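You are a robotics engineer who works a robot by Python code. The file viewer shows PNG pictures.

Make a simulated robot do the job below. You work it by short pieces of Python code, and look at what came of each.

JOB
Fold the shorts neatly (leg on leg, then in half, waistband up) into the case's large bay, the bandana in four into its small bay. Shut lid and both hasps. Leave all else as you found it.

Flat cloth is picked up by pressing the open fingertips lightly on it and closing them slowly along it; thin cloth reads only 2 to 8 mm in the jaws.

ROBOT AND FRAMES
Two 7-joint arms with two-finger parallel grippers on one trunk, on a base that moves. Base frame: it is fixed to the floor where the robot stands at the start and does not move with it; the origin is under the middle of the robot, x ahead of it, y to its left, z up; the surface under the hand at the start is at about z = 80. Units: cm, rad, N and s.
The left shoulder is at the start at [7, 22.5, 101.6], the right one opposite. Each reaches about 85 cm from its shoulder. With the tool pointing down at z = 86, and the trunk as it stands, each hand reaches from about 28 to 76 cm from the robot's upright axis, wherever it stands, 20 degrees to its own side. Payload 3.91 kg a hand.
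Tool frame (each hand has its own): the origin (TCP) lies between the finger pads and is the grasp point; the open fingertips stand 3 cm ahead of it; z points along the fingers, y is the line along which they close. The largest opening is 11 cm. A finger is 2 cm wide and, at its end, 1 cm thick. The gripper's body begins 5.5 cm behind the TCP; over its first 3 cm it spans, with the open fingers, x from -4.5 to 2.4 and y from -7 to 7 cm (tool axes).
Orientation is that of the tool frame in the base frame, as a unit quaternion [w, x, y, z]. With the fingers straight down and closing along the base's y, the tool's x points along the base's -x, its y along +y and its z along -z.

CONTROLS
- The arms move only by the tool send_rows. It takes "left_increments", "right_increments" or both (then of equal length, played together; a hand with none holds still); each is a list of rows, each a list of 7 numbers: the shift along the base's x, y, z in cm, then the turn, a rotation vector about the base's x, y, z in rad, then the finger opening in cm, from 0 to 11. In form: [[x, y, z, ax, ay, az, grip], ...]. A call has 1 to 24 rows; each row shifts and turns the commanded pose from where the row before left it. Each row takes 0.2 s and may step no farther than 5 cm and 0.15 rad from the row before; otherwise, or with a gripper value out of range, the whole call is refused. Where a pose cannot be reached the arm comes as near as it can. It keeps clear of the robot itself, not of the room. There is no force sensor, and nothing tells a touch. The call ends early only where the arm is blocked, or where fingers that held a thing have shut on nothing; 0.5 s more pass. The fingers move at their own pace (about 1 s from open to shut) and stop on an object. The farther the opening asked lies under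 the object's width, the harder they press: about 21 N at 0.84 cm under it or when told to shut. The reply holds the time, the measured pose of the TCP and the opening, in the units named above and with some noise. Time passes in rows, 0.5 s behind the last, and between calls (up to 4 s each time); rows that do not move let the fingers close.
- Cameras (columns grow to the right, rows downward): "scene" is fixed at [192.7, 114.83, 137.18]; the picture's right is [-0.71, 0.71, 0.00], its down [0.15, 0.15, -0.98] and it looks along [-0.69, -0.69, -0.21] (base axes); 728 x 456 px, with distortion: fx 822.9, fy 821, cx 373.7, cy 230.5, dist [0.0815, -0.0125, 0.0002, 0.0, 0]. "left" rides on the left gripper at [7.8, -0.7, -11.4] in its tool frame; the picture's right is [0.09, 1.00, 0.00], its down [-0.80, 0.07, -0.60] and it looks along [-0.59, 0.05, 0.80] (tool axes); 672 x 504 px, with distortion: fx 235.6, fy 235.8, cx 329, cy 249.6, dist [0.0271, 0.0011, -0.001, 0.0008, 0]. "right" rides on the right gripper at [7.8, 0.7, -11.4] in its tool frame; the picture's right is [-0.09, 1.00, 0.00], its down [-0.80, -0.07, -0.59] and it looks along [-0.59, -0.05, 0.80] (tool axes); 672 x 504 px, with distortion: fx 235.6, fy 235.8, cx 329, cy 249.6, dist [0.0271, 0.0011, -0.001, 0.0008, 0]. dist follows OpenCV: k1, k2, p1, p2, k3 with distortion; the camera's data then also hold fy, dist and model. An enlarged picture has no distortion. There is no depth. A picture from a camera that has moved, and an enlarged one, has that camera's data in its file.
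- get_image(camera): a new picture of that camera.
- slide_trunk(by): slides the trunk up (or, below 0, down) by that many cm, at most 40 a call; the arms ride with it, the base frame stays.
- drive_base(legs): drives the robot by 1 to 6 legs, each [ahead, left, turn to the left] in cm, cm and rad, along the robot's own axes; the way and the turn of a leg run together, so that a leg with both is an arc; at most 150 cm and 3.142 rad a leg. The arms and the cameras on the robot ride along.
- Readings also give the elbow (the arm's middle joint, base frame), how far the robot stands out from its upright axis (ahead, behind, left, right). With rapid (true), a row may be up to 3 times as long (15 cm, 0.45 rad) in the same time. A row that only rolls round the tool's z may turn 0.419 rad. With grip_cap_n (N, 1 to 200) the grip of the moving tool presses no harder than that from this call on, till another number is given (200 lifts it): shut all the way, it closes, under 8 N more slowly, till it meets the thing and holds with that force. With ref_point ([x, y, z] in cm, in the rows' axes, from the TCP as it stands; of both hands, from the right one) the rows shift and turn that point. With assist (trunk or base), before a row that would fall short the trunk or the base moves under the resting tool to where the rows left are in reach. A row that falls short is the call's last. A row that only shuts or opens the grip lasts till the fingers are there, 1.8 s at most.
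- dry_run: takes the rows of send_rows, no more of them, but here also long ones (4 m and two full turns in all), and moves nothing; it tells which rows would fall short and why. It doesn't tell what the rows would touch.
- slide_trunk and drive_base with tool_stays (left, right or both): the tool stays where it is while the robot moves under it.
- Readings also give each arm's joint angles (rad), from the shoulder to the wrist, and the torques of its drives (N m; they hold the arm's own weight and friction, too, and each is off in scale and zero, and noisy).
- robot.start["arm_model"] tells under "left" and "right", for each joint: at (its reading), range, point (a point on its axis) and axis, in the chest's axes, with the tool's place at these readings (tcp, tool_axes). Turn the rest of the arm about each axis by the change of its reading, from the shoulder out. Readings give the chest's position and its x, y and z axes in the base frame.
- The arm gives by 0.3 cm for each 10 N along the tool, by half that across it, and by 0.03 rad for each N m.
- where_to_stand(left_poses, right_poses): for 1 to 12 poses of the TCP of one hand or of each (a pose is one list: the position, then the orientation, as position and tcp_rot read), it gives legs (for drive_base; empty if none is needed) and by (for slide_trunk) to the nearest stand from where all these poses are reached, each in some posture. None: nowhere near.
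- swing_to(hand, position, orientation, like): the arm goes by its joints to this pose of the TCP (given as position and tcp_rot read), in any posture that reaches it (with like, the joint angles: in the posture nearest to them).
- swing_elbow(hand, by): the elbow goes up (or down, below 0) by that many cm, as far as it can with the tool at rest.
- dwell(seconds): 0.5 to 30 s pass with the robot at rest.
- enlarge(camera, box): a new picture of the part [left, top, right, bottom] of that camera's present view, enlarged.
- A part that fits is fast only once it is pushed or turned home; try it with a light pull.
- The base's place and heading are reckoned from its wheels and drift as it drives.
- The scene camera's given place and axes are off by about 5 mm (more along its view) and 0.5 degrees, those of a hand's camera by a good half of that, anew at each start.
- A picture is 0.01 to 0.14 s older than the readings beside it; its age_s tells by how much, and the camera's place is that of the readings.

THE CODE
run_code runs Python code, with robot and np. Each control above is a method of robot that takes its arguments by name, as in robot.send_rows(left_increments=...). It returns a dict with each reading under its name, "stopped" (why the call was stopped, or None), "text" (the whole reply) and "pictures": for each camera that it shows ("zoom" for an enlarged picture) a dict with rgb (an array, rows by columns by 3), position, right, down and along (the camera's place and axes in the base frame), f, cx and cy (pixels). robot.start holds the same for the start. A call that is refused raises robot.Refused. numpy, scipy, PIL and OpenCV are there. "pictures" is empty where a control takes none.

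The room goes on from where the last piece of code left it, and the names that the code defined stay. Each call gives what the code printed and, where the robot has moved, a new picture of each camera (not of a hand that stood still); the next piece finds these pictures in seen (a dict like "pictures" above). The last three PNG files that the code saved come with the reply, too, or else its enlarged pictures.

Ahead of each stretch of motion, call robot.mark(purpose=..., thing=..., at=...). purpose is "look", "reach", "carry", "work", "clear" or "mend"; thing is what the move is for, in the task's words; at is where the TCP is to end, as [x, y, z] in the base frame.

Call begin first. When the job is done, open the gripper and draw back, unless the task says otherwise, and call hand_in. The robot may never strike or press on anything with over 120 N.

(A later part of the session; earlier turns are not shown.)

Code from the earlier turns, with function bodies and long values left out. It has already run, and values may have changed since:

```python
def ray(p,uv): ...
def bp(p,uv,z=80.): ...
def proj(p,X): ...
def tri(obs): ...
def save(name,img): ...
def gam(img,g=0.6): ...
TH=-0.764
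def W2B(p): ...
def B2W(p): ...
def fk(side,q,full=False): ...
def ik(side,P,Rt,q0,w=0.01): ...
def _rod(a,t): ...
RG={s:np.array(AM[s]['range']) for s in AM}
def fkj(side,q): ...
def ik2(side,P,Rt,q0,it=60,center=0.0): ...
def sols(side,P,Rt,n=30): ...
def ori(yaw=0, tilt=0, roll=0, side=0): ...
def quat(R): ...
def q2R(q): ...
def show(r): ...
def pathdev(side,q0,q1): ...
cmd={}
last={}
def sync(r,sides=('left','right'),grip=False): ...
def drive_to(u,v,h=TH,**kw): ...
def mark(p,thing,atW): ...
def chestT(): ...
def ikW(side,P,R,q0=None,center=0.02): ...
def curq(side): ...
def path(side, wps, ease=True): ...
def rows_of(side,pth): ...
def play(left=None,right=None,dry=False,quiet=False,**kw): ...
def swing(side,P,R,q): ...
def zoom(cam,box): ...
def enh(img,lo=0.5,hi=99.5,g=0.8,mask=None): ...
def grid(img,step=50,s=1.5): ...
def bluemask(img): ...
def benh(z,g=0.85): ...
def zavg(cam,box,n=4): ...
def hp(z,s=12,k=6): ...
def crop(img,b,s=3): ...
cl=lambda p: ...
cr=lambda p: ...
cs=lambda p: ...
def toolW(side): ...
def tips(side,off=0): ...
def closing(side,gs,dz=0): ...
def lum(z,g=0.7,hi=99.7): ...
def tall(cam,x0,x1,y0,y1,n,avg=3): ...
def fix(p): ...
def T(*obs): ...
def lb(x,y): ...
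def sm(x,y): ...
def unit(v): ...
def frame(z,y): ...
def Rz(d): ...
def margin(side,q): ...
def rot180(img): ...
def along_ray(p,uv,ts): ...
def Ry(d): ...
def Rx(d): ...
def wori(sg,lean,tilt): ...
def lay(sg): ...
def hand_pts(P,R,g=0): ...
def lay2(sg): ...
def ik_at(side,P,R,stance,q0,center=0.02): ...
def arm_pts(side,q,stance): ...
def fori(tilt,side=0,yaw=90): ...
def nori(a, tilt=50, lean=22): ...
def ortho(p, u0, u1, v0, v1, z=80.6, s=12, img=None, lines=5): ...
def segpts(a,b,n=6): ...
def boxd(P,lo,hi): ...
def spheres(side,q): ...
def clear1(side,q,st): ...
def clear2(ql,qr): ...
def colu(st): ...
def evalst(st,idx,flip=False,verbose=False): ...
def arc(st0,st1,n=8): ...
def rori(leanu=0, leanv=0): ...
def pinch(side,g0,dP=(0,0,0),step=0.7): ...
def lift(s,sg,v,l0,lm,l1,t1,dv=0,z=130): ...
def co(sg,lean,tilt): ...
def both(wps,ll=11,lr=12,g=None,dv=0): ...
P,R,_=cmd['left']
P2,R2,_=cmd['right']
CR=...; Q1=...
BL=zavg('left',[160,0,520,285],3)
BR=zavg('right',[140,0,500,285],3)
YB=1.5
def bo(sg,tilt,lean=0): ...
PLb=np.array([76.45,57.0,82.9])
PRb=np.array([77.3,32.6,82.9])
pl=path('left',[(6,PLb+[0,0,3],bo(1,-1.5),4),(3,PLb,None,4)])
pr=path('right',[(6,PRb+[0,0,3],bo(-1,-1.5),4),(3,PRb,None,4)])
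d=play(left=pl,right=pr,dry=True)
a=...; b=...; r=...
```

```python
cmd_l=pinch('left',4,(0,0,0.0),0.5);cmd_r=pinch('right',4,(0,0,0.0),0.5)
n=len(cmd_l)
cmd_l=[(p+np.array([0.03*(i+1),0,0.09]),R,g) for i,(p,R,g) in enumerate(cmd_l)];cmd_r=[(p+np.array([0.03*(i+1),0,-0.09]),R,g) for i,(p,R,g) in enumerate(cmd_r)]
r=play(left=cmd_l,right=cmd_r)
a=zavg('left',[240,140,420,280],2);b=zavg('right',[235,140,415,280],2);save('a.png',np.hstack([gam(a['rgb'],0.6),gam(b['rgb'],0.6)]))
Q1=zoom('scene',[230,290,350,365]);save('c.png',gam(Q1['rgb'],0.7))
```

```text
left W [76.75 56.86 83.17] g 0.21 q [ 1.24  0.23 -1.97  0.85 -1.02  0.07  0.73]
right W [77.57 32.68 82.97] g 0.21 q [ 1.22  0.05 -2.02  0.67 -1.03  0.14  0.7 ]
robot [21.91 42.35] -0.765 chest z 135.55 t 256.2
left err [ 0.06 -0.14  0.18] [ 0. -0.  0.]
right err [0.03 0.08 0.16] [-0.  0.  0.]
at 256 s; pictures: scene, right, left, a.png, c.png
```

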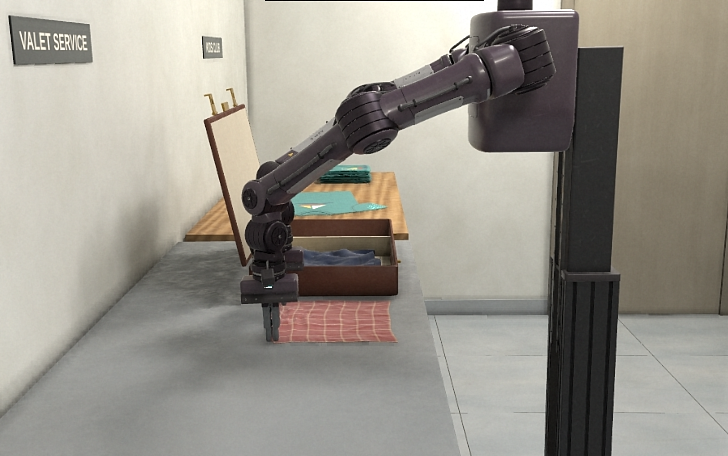

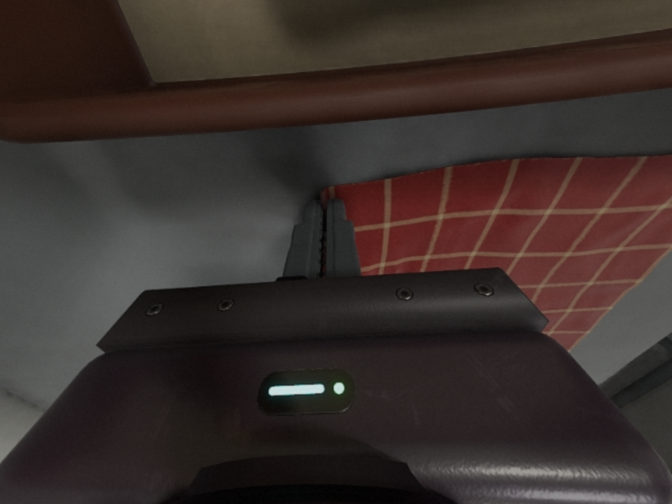

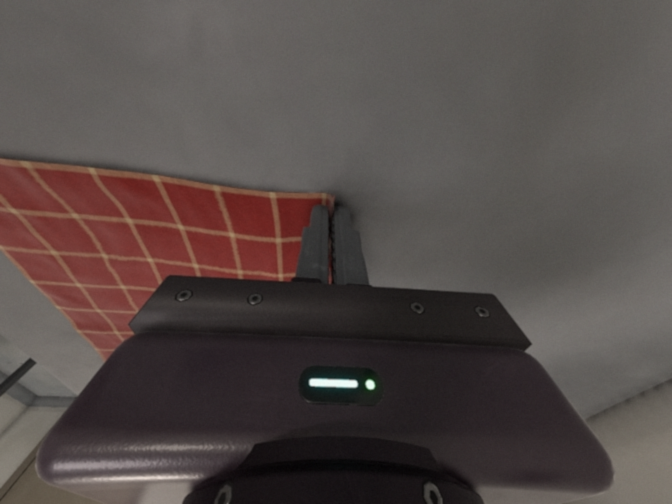

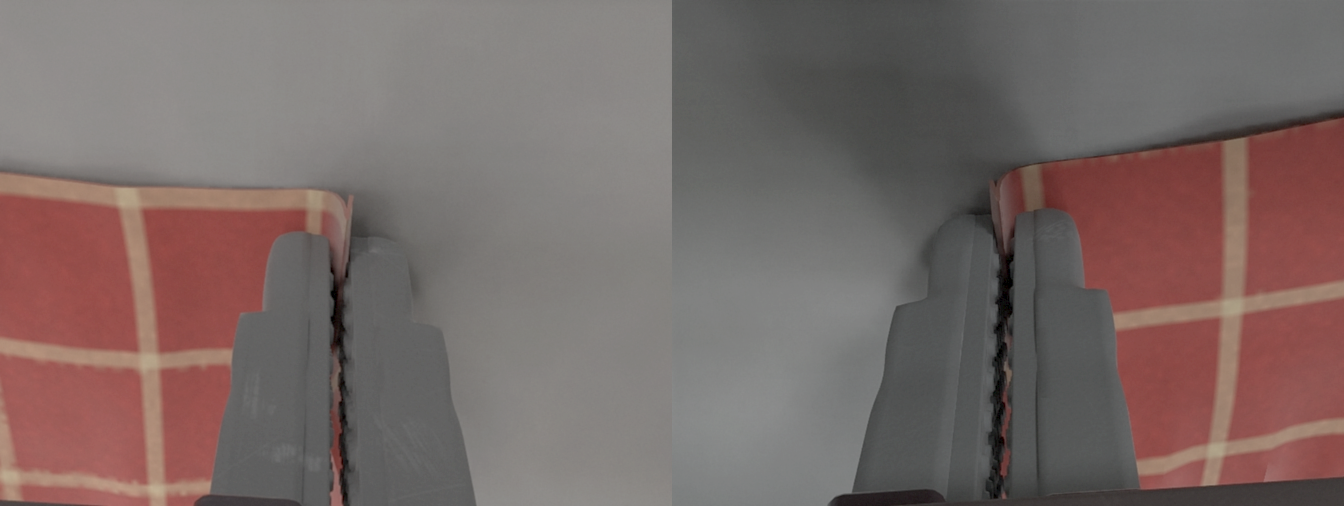

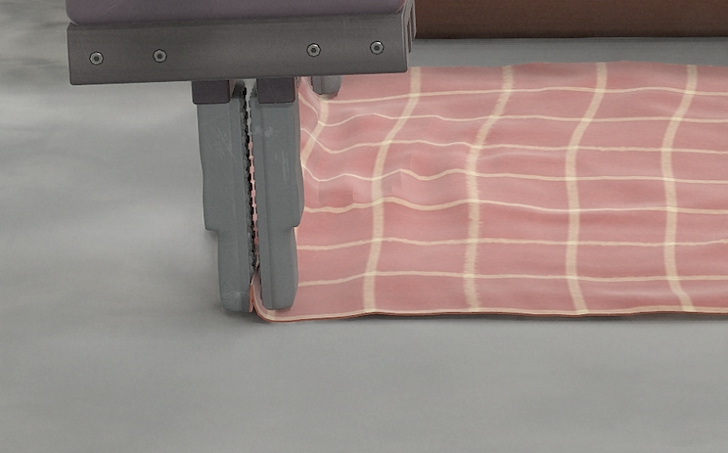

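```python
def tipTCP(tip,R): return np.array(tip,float)-3*R[:,2]
PLt=cmd['left'][0]+3*cmd['left'][1][:,2];PRt=cmd['right'][0]+3*cmd['right'][1][:,2]
def bpath(s,sg,P0,wps):
    return path(s,[(n,tipTCP([P0[0]+du,P0[1]+sg*0.12+du*0.02,z],bo(sg,t)),bo(sg,t),None) for n,du,z,t in wps])
wps=[(5,-5,86.5,3),(5,-11.5,91,12),(5,-17.5,87,24),(4,-21,82.6,34)]
pl=bpath('left',1,PLt,wps);pr=bpath('right',-1,PRt,wps)
d=play(left=pl,right=pr,dry=True)
if 'every row' in d['text']:
    mark('work','bandana',pr[-1][0]);r=play(left=pl,right=pr)
    a=zavg('left',[200,100,460,290],2);b=zavg('right',[195,100,455,290],2);save('a.png',np.hstack([gam(a['rgb'],0.6),gam(b['rgb'],0.6)]))
    Q1=zoom('scene',[290,280,430,365]);save('c.png',grid(gam(Q1['rgb'],0.7)))
```

```text
DRY: every row is in reach
left W [53.96 56.54 85.18] g 0.21 q [ 1.31  0.51 -2.55  2.03 -0.18 -1.19  1.01]
right W [54.73 31.96 85.02] g 0.21 q [ 1.27  0.41 -2.43  1.97 -0.41 -1.17  1.15]
robot [21.91 42.35] -0.765 chest z 135.73 t 260.4
left err [ 0.02 -0.11  0.09] [-0.  0. -0.]
right err [-0.06 -0.05 -0.07] [0.   0.01 0.  ]
at 260 s; pictures: scene, right, left, a.png, c.png
```

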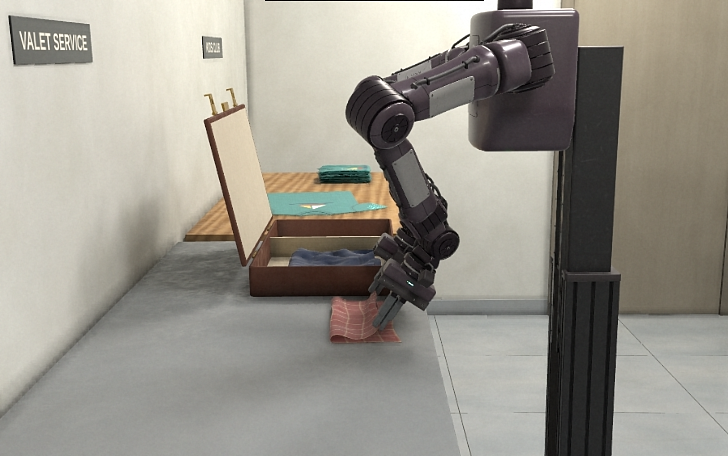

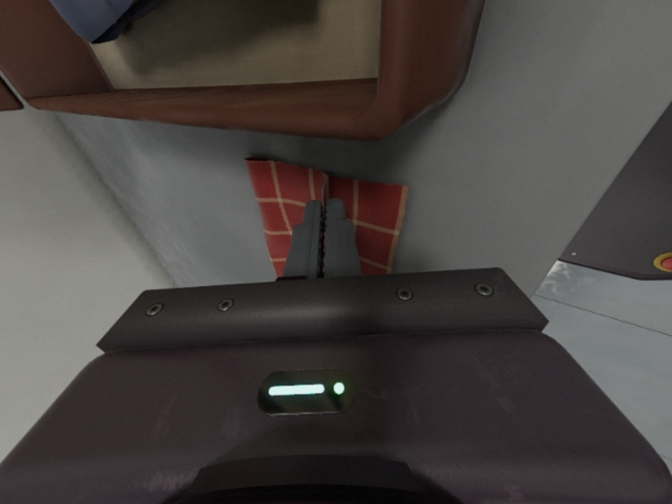

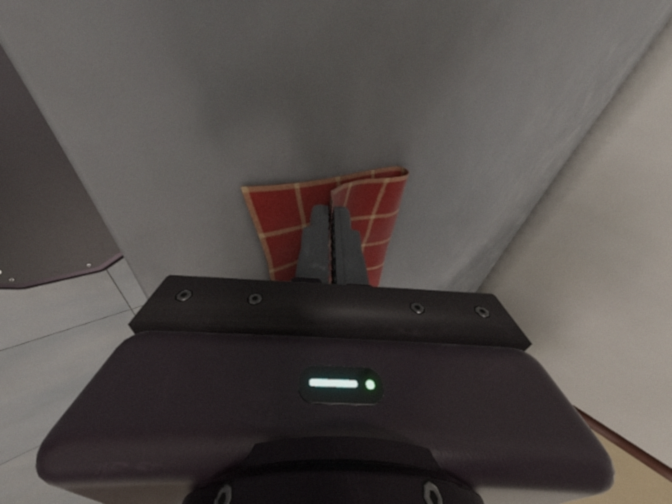

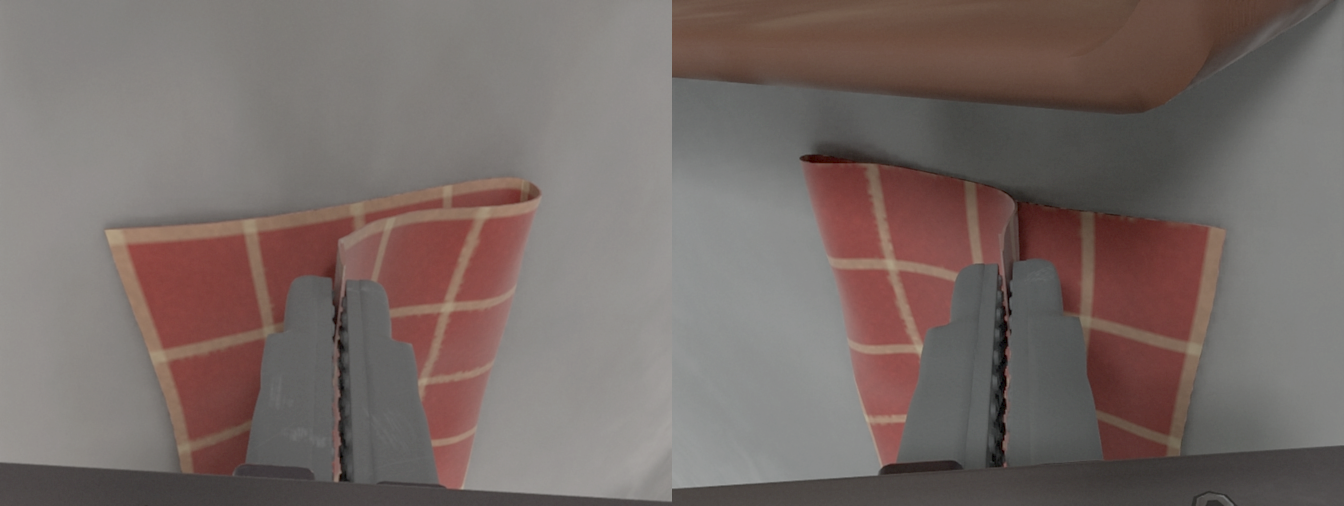

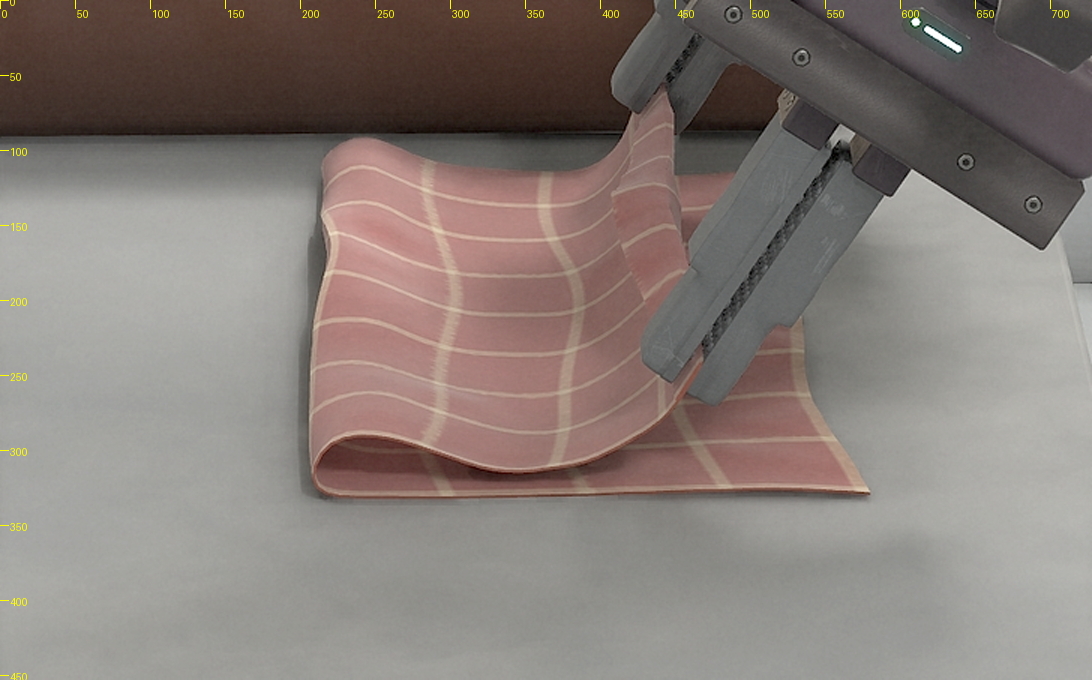

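```python
wps=[(3,-22.4,81.3,40)]
pl=bpath('left',1,PLt+[0,0.3,0],wps);pr=bpath('right',-1,PRt+[0,0.15,0],wps)
for p in (pl[-1],pr[-1]):
    H=hand_pts(p[0],p[1],2.2);print(H[:4,2].min(),H[4:12][np.argsort(H[4:12,2])[:2]],H[12:].min(0),H[12:].max(0))
d=play(left=pl,right=pr,dry=True)
if 'every row' in d['text']:
    r=play(left=pl,right=pr,quiet=True)
    P,R,_=cmd['left'];P2,R2,_=cmd['right']
    pl=path('left',[(2,P+[-0.1,0,0.4],R,2.4),(4,P-3.5*R[:,2]+[-1.2,0,0.5],R,2.4),(9,[57,62,101],bo(1,8,5),4)]);pr=path('right',[(2,P2+[-0.1,0,0.4],R2,2.4),(4,P2-3.5*R2[:,2]+[-1.2,0,0.5],R2,2.4),(9,[60,34,102],bo(-1,8,0),4)])
    pl=[pl[0]]+pl;pr=[pr[0]]+pr
    d=play(left=pl,right=pr,dry=True)
    if 'every row' in d['text']:
        mark('clear','bandana',pr[-1][0]);r=play(left=pl,right=pr)
        BL=zavg('left',[160,0,520,285],3);BR=zavg('right',[140,0,500,285],3)
        a=ortho(BL,42,76,22,66,z=80.3,s=15,img=gam(BL['rgb'],0.7));b=ortho(BR,42,76,22,66,z=80.3,s=15,img=gam(BR['rgb'],0.7))
        save('a.png',np.hstack([a,b]))
        Q1=zoom('scene',[290,280,430,365]);save('c.png',grid(gam(Q1['rgb'],0.7)))
```

```text
79.95014601965826 [[43.51 52.19 83.31]
 [43.33 59.09 83.31]] [41.89 62.45 89.51] [47.62 66.6  95.15]
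79.95014601965826 [[44.12 36.4  83.31]
 [44.3  29.5  83.31]] [43.14 22.07 89.51] [48.88 26.21 95.15]
DRY: every row is in reach
DRY: every row is in reach
left W [ 56.96  61.86 101.05] g 4.01 q [-0.35 -0.04 -0.05  2.35  0.07 -1.85 -1.58]
right W [ 59.96  33.9  101.94] g 4.01 q [ 1.43  0.56 -1.69  2.06 -1.44 -0.33  1.47]
robot [21.91 42.35] -0.765 chest z 135.64 t 269.4
left err [-0.04 -0.14  0.05] [0. 0. 0.]
right err [-0.04 -0.1  -0.06] [ 0.  0. -0.]
at 269 s; pictures: scene, right, left, a.png, c.png
```

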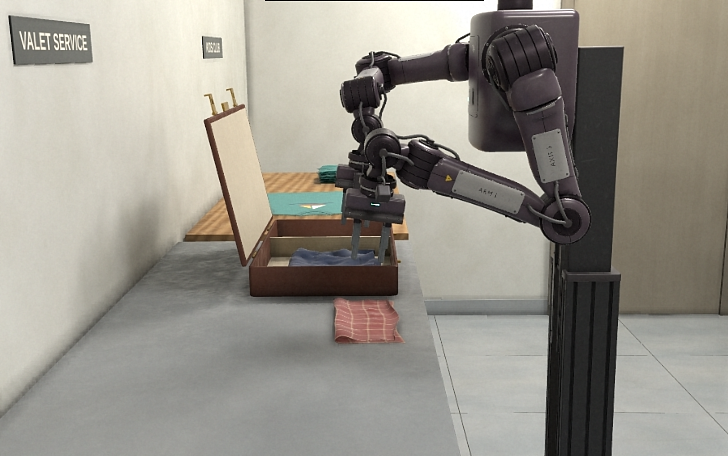

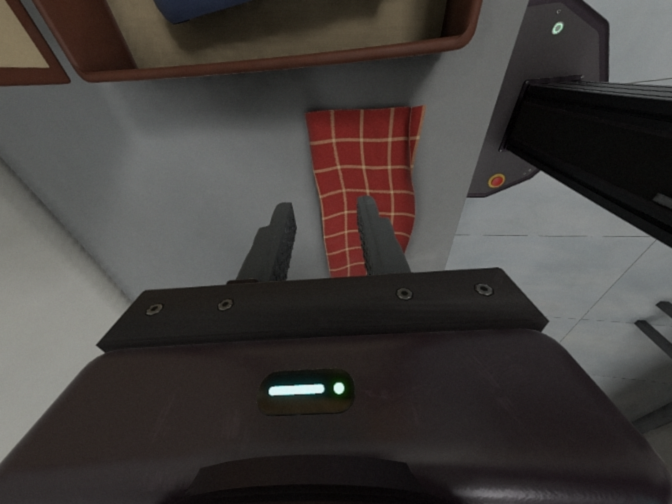

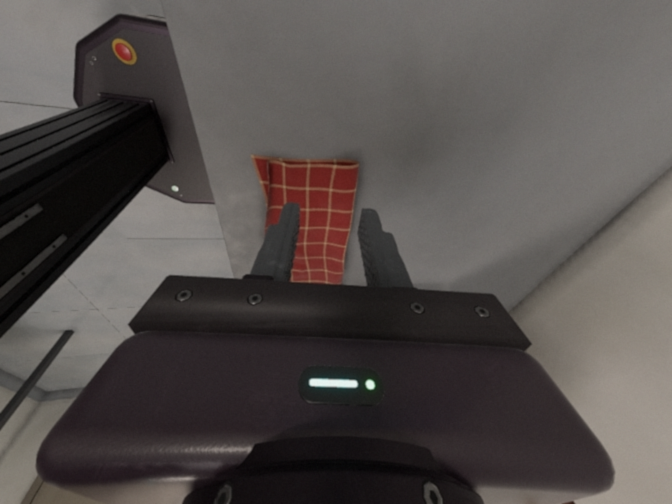

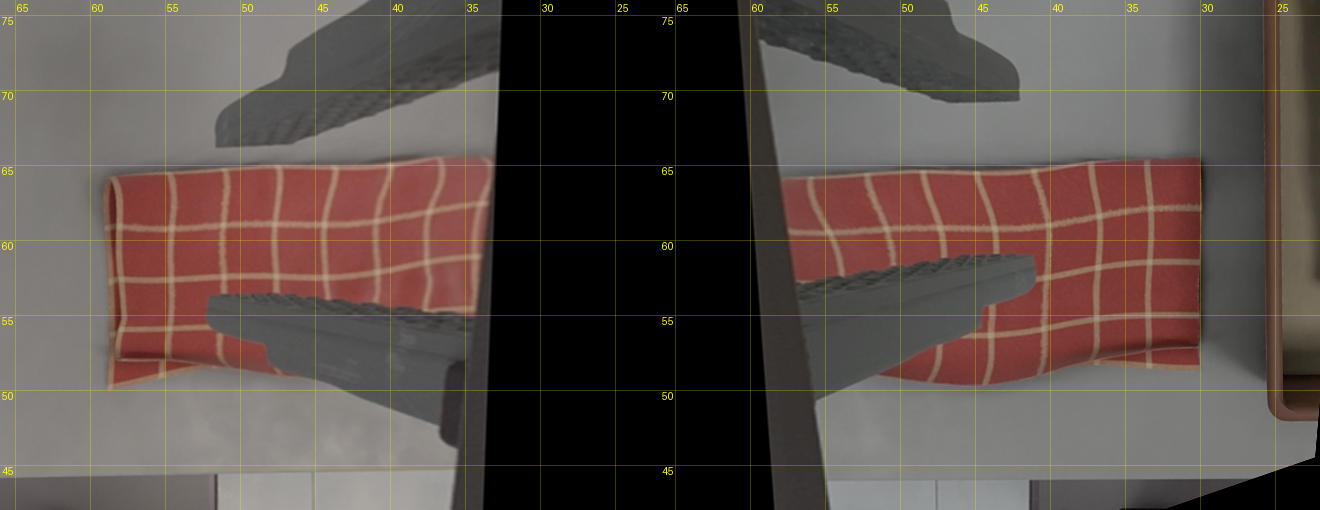

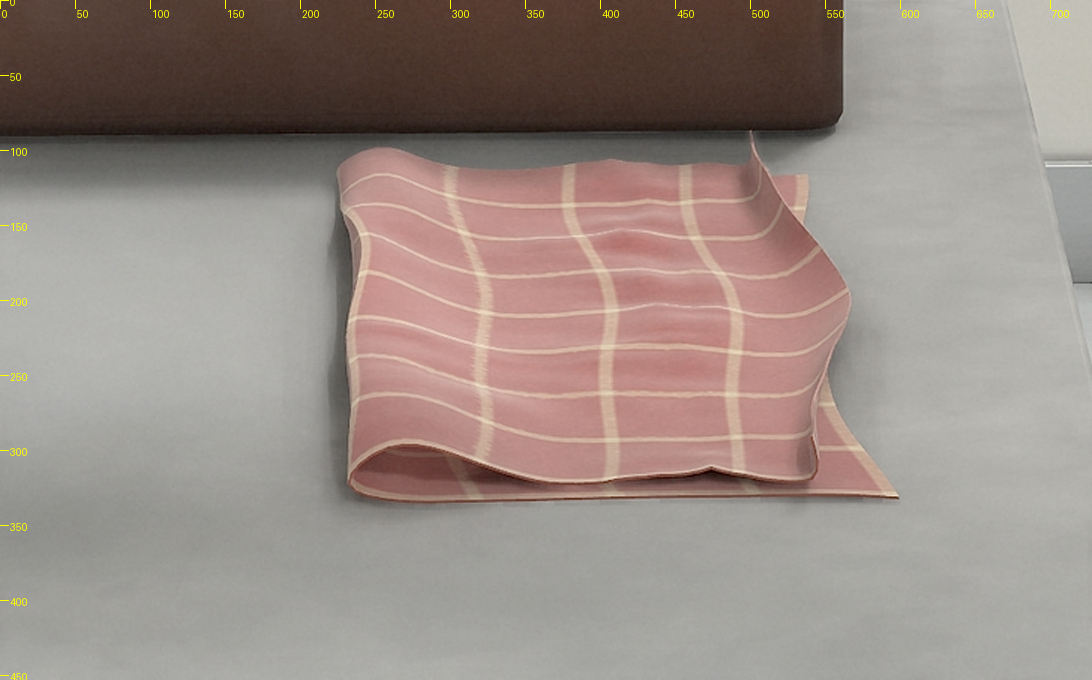

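```python
Q2=zavg('scene',[320,285,420,350],2);save('c.png',grid(gam(Q2['rgb'],0.7)))
BL=zavg('left',[235,140,385,290],3);BR=zavg('right',[290,90,450,285],3)
save('a.png',np.hstack([gam(BL['rgb'],0.65),gam(BR['rgb'],0.65)]))
save('b.png',np.hstack([ortho(BL,46,70,26,62,z=80.3,s=19,img=gam(BL['rgb'],0.7),lines=2),ortho(BR,46,70,26,62,z=80.3,s=19,img=gam(BR['rgb'],0.7),lines=2)]))
```

```text
at 269 s; pictures: c.png, a.png, b.png
```

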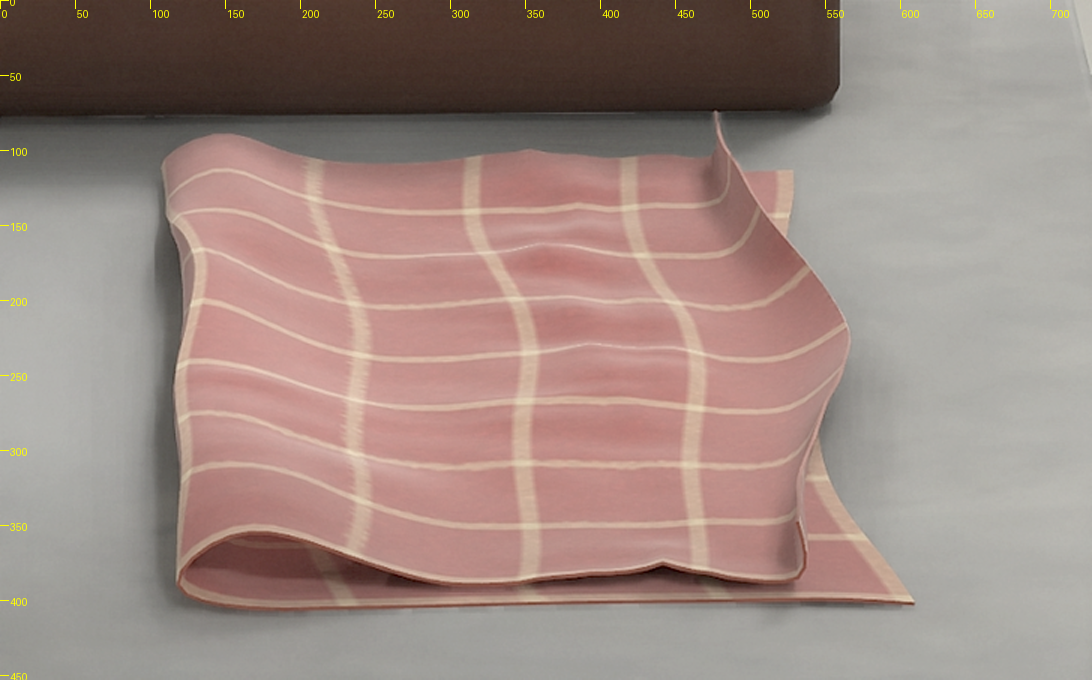

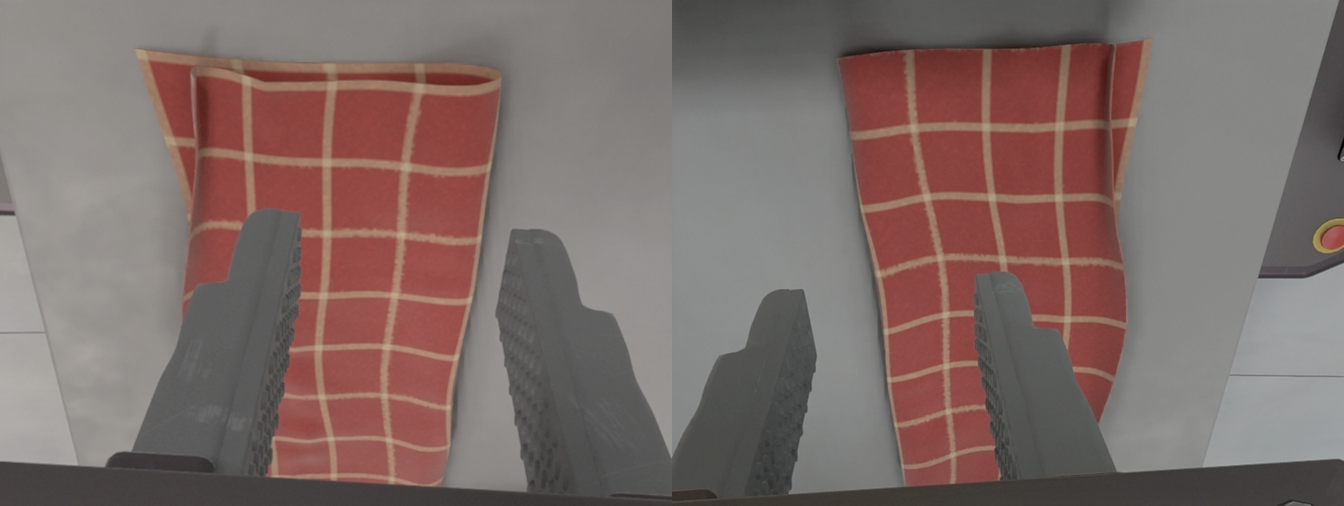

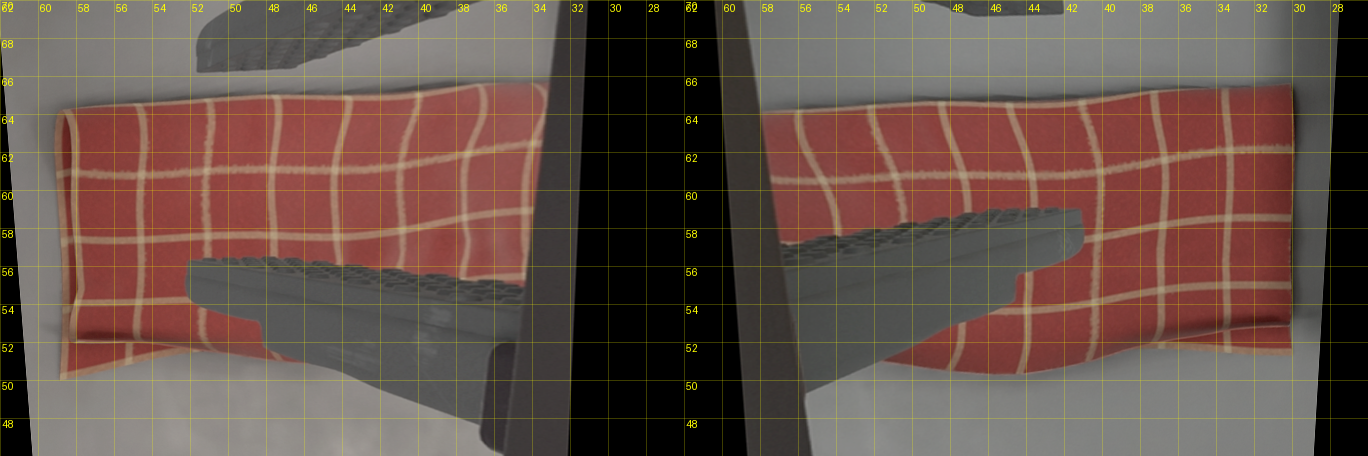

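```python
RM=Rz(1.5)@rori(0,0);PM=np.array([58.2,44.3,82.95])
pr=path('right',[(14,PM+[0,0,4],RM,6),(3,PM,None,6)])
pl=path('left',[(14,[60,68,101],bo(1,8,5),4)])
d=play(left=pl,right=pr,dry=True)
if 'every row' in d['text']:
    mark('reach','bandana',PM);r=play(left=pl,right=pr)
    b=zavg('right',[170,90,490,290],2);save('a.png',grid(gam(b['rgb'],0.6)))
    Q1=zoom('scene',[310,280,430,355]);save('c.png',gam(Q1['rgb'],0.7))
```

```text
Traceback (most recent call last):
  File "code111", line 5, in <module>
    d=play(left=pl,right=pr,dry=True)
  File "code13", line 38, in play
    assert m<=5*lim and ma<=0.15*lim,(s,m,ma)
           ^^^^^^^^^^^^^^^^^^^^^^^^^
AssertionError: ('right', np.float64(1.6187710482372621), np.float64(0.15943229539583562))
at 269 s; pictures: none, as the robot has not moved
```

```python
pl_=robot.get_image(camera='left')['pictures']['left']
pr_=robot.get_image(camera='right')['pictures']['right']
ps_=robot.get_image(camera='scene')['pictures']['scene']
save('a.png',pl_['rgb']); save('b.png',pr_['rgb']); save('c.png',ps_['rgb'])
print(cmd)
```

```text
{'left': [array([ 57.,  62., 101.]), array([[-0.01,  0.99,  0.14],
       [ 1.  ,  0.03, -0.08],
       [-0.09,  0.14, -0.99]]), 4], 'right': [array([ 60.,  34., 102.]), array([[ 0.03, -0.99,  0.14],
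       [-1.  , -0.03,  0.  ],
       [ 0.  , -0.14, -0.99]]), 4]}
at 269 s; pictures: a.png, b.png, c.png
```

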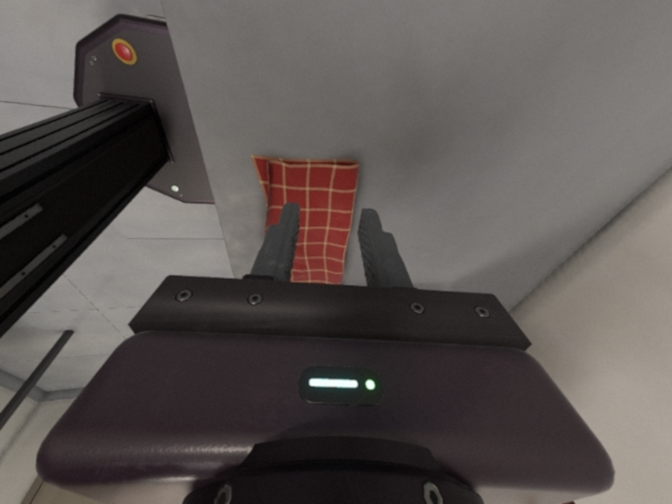

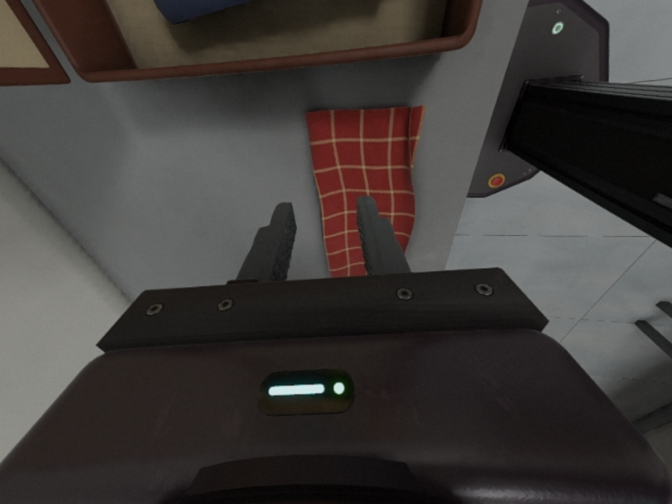

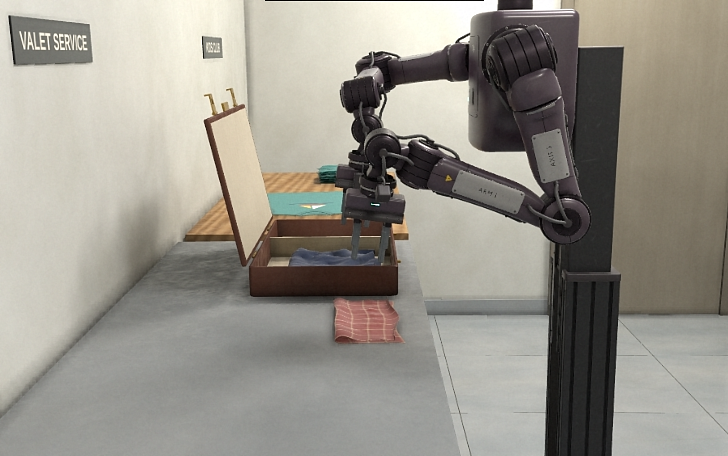

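```python
RM=Rz(1.5)@rori(0,0); PM=np.array([58.2,44.3,82.95])
pr=path('right',[(16,PM+[0,0,4],RM,6),(3,PM,None,6)]); pl=path('left',[(14,[60,68,101],bo(1,8,5),4)])
r=play(left=pl,right=pr,dry=True)
print(curq('right'))
```

```text
DRY: every row is in reach
[ 1.43  0.56 -1.69  2.06 -1.44 -0.33  1.47]
at 269 s; pictures: scene
```

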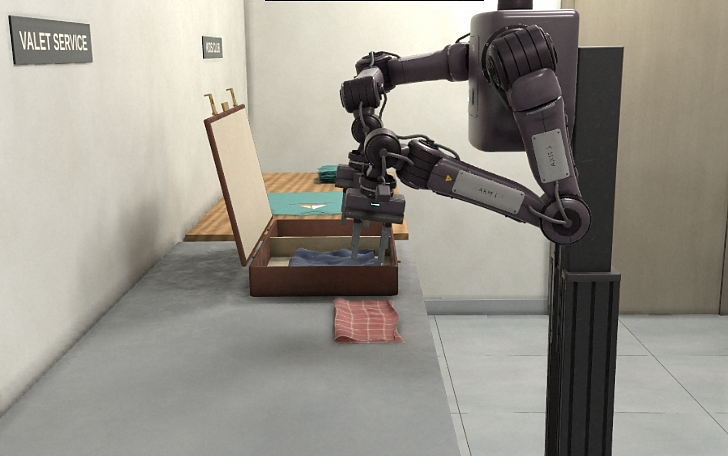

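```python
mark('reach','bandana',PM)
r=play(left=pl,right=pr)
print(curq('right'))
z=zoom('scene',[300,270,440,360]); save('a.png',z['rgb'])
```

```text
left W [ 59.99  68.   101.01] g 4.01 q [-0.21 -0.12  0.17  2.25  0.09 -1.9  -1.82]
right W [58.14 44.37 83.06] g 6.01 q [ 1.27  0.02 -2.14  1.42 -0.96 -0.21 -0.19]
robot [21.91 42.35] -0.765 chest z 135.75 t 273.5
left err [-0.01  0.    0.01] [0. 0. 0.]
right err [-0.06  0.07  0.11] [-0.  0. -0.]
[ 1.27  0.02 -2.14  1.42 -0.96 -0.21 -0.19]
at 274 s; pictures: scene, right, left, a.png
```

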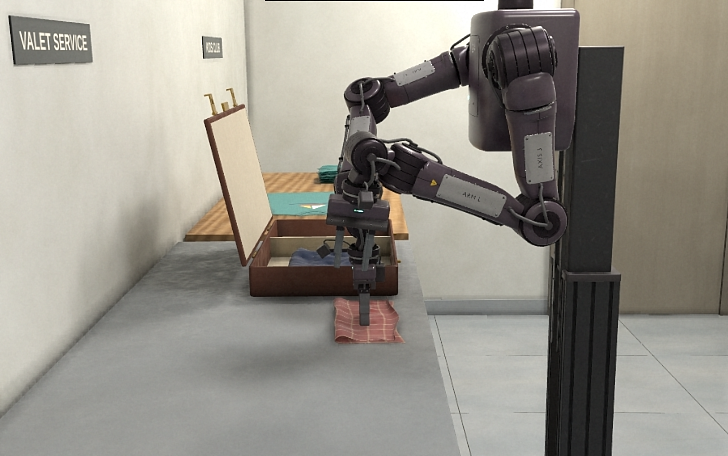

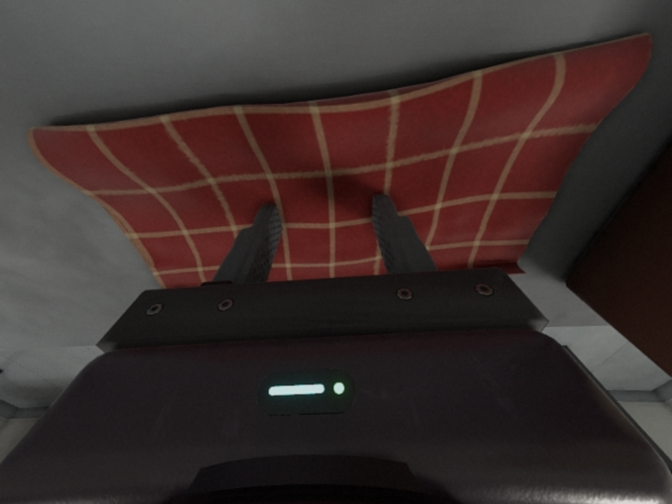

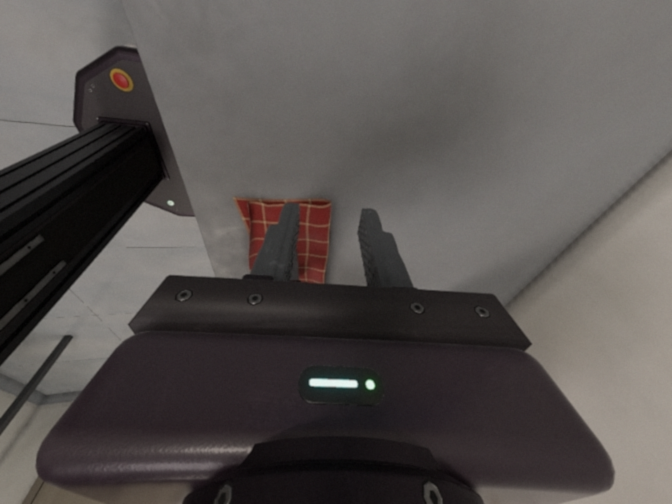

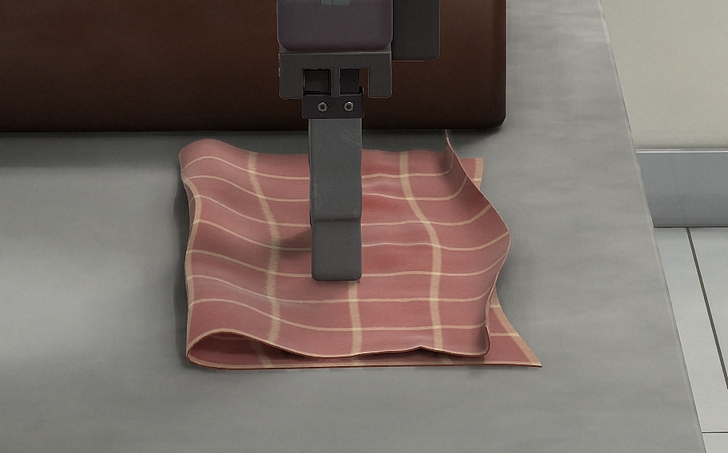

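```python
mark('work','bandana',PM)
r=play(right=pinch('right',6,(0,0,0)))
z=zoom('scene',[300,270,440,360]); save('a.png',z['rgb'])
print(r['right_gripper_width'])
```

```text
left W [ 60.    67.98 101.  ] g 4.01 q [-0.21 -0.12  0.17  2.24  0.09 -1.9  -1.82]
right W [58.13 44.4  83.29] g 0.63 q [ 1.28  0.02 -2.14  1.42 -0.97 -0.21 -0.19]
robot [21.9  42.34] -0.765 chest z 135.74 t 277.3
right err [-0.07  0.1   0.34] [-0.   -0.    0.01]
0.63
at 277 s; pictures: scene, right, a.png
```

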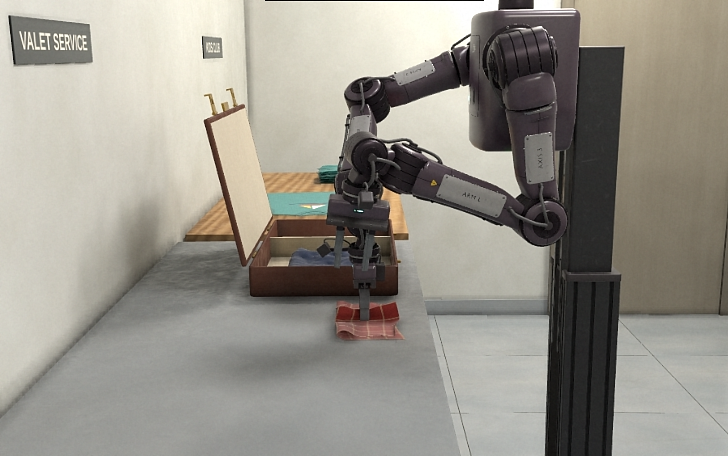

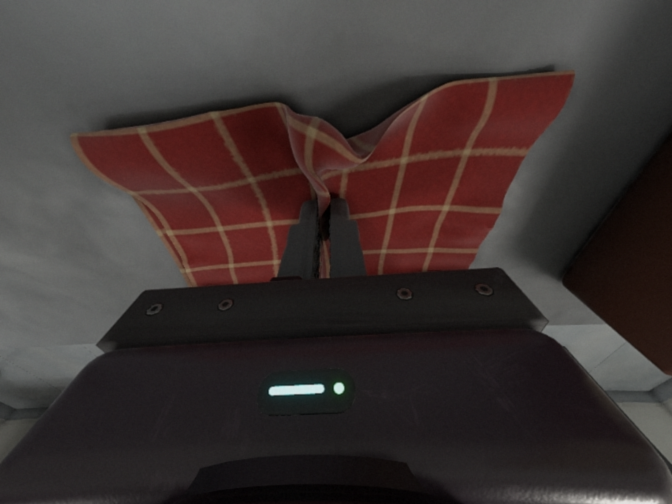

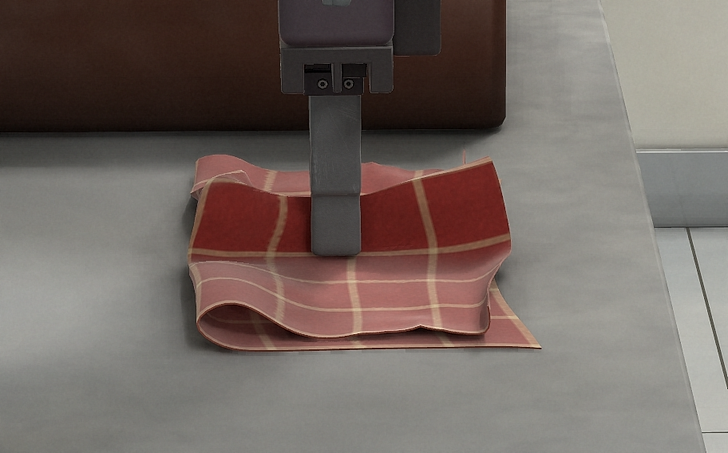

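```python
PL=np.array([58.2,44.3,104.5])
mark('work','bandana',PL)
pr=path('right',[(4,PM+[0,0,3],None,0),(14,PL,None,0)])
r=play(right=pr,dry=True)
if 'every row' in r['text']:
    r=play(right=pr)
    z=zoom('scene',[280,190,460,350]); save('a.png',z['rgb'])
```

```text
DRY: every row is in reach
left W [ 60.04  67.99 101.  ] g 4.01 q [-0.21 -0.12  0.17  2.25  0.09 -1.9  -1.82]
right W [ 58.2   44.38 104.47] g 0.32 q [ 1.78  0.14 -1.93  1.89 -1.2   0.1   0.12]
robot [21.91 42.35] -0.765 chest z 135.62 t 281.3
right err [ 0.    0.08 -0.03] [0. 0. 0.]
at 282 s; pictures: scene, right, a.png
```

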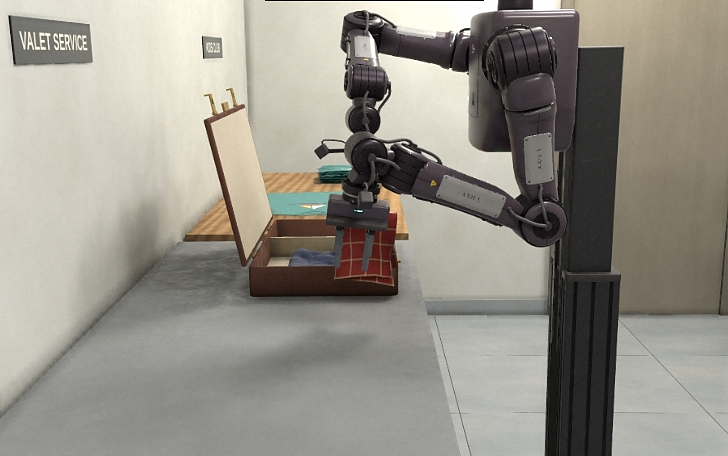

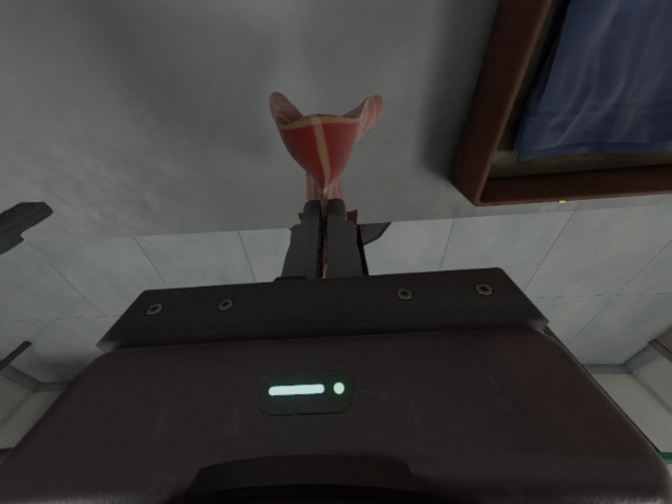

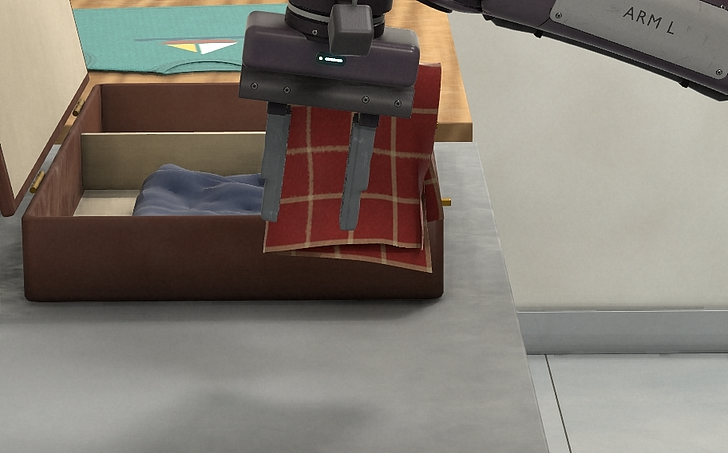

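```python
pl_=robot.get_image(camera='left')['pictures']['left']
save('a.png',pl_['rgb'])
z=zavg('right',[240,70,420,230],3); save('b.png',gam(z['rgb'],0.7) if 'gam' in globals() else z['rgb'])
```

```text
at 282 s; pictures: a.png, b.png
```

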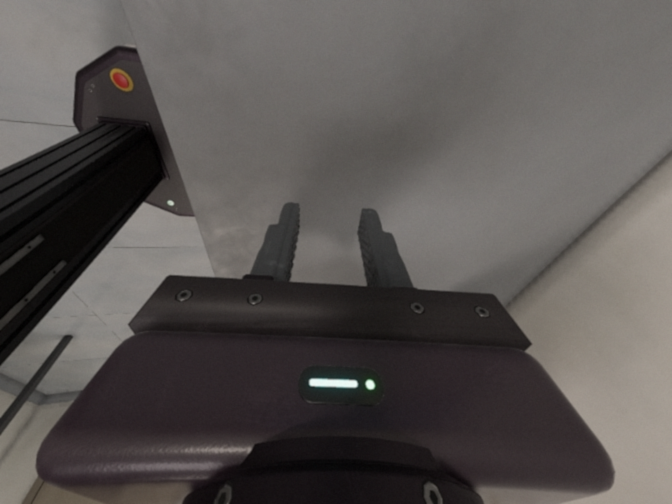

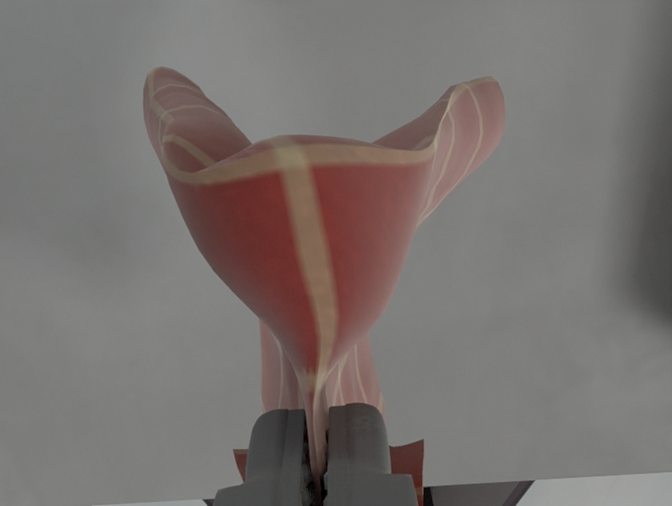

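```python
qr=curq('right'); ql=curq('left')
print(RG['right'])
def tab(a,Rr=37.0): return np.array([86+Rr*np.cos(np.radians(a)),-2.3,87.3+Rr*np.sin(np.radians(a))])
def chain(side,poses,st,q0):
    out=[];q=q0
    for P,R in poses:
        res=ik_at(side,P,R,st,q)
        q=res[0] if isinstance(res,tuple) else res
        out.append((q,res[1:] if isinstance(res,tuple) else None))
    return out
res=ik_at('right',cmd['right'][0],cmd['right'][1],(21.9,42.35,0,135.6),qr);print(res)
for ub in (12,16,21.9):
  for cz in (125,135.6):
    st=(ub,-2,0,cz)
    poses=[([58.2-21.9+ub,0,104.5],RM),([62,-10,105],Rz(-45)@RM),(tipTCP([78,-21,101],co(-1,0,35)),co(-1,0,35)),(tipTCP([79,-21,93],co(-1,0,35)),co(-1,0,35)),(tipTCP([66,-21,82.3],co(-1,0,35)),co(-1,0,35))]
    o=chain('right',poses,st,qr)
    print(st)
    for q,e in o[2:]: print('  ',q.round(2),np.round(e,2),round(margin('right',q),2),round(clear1('right',q,st),1))
```

```text
[[-1.15  2.97]
 [-0.4   2.57]
 [-2.57  2.57]
 [ 0.03  2.51]
 [-1.47  1.47]
 [-2.01  2.01]
 [-3.    3.  ]]
(array([ 1.89,  0.1 , -2.04,  1.89, -1.06,  0.17,  0.17]), np.float64(9.027705759818024e-06))
(12, -2, 0, 125)
   [ 1.78  0.71 -1.86  1.58 -1.02 -0.3   0.83] [0.] 0.45 9.8
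   [ 1.49  0.7  -1.7   1.47 -0.91 -0.45  0.65] [0.] 0.55 9.1
   [ 1.08  0.92 -1.6   1.84 -0.66 -0.78  0.52] [0.] 0.68 7.3
(12, -2, 0, 135.6)
   [ 1.47  0.7  -1.75  1.49 -0.85 -0.47  0.65] [0.] 0.62 9.0
   [ 1.19  0.64 -1.58  1.31 -0.68 -0.54  0.4 ] [0.] 0.78 8.5
   [ 0.8   0.8  -1.56  1.57 -0.28 -0.74  0.18] [0.] 0.95 7.1
(16, -2, 0, 125)
   [ 1.82  0.78 -1.88  1.76 -1.05 -0.34  0.92] [0.] 0.42 9.8
   [ 1.51  0.78 -1.72  1.66 -0.94 -0.5   0.73] [0.] 0.53 9.0
   [ 1.05  0.99 -1.63  1.97 -0.63 -0.85  0.53] [0.] 0.55 6.9
(16, -2, 0, 135.6)
   [ 1.47  0.79 -1.76  1.67 -0.87 -0.54  0.72] [0.] 0.6 8.8
   [ 1.17  0.74 -1.59  1.49 -0.68 -0.61  0.45] [0.] 0.78 8.1
   [ 0.76  0.87 -1.59  1.69 -0.2  -0.81  0.15] [0.] 0.82 6.8
(21.9, -2, 0, 125)
   [ 1.89  0.88 -1.92  2.   -1.1  -0.4   1.05] [0.] 0.37 9.7
   [ 1.52  0.89 -1.76  1.89 -0.98 -0.59  0.85] [0.] 0.49 8.8
   [ 0.99  1.1  -1.67  2.14 -0.51 -0.96  0.48] [0.] 0.37 6.1
(21.9, -2, 0, 135.6)
   [ 1.47  0.9  -1.78  1.9  -0.91 -0.63  0.81] [0.] 0.56 8.5
   [ 1.13  0.86 -1.61  1.73 -0.68 -0.72  0.51] [0.] 0.79 7.6
   [ 0.68  0.96 -1.66  1.85 -0.01 -0.88  0.05] [0.] 0.67 6.2
at 282 s; pictures: none, as the robot has not moved
```

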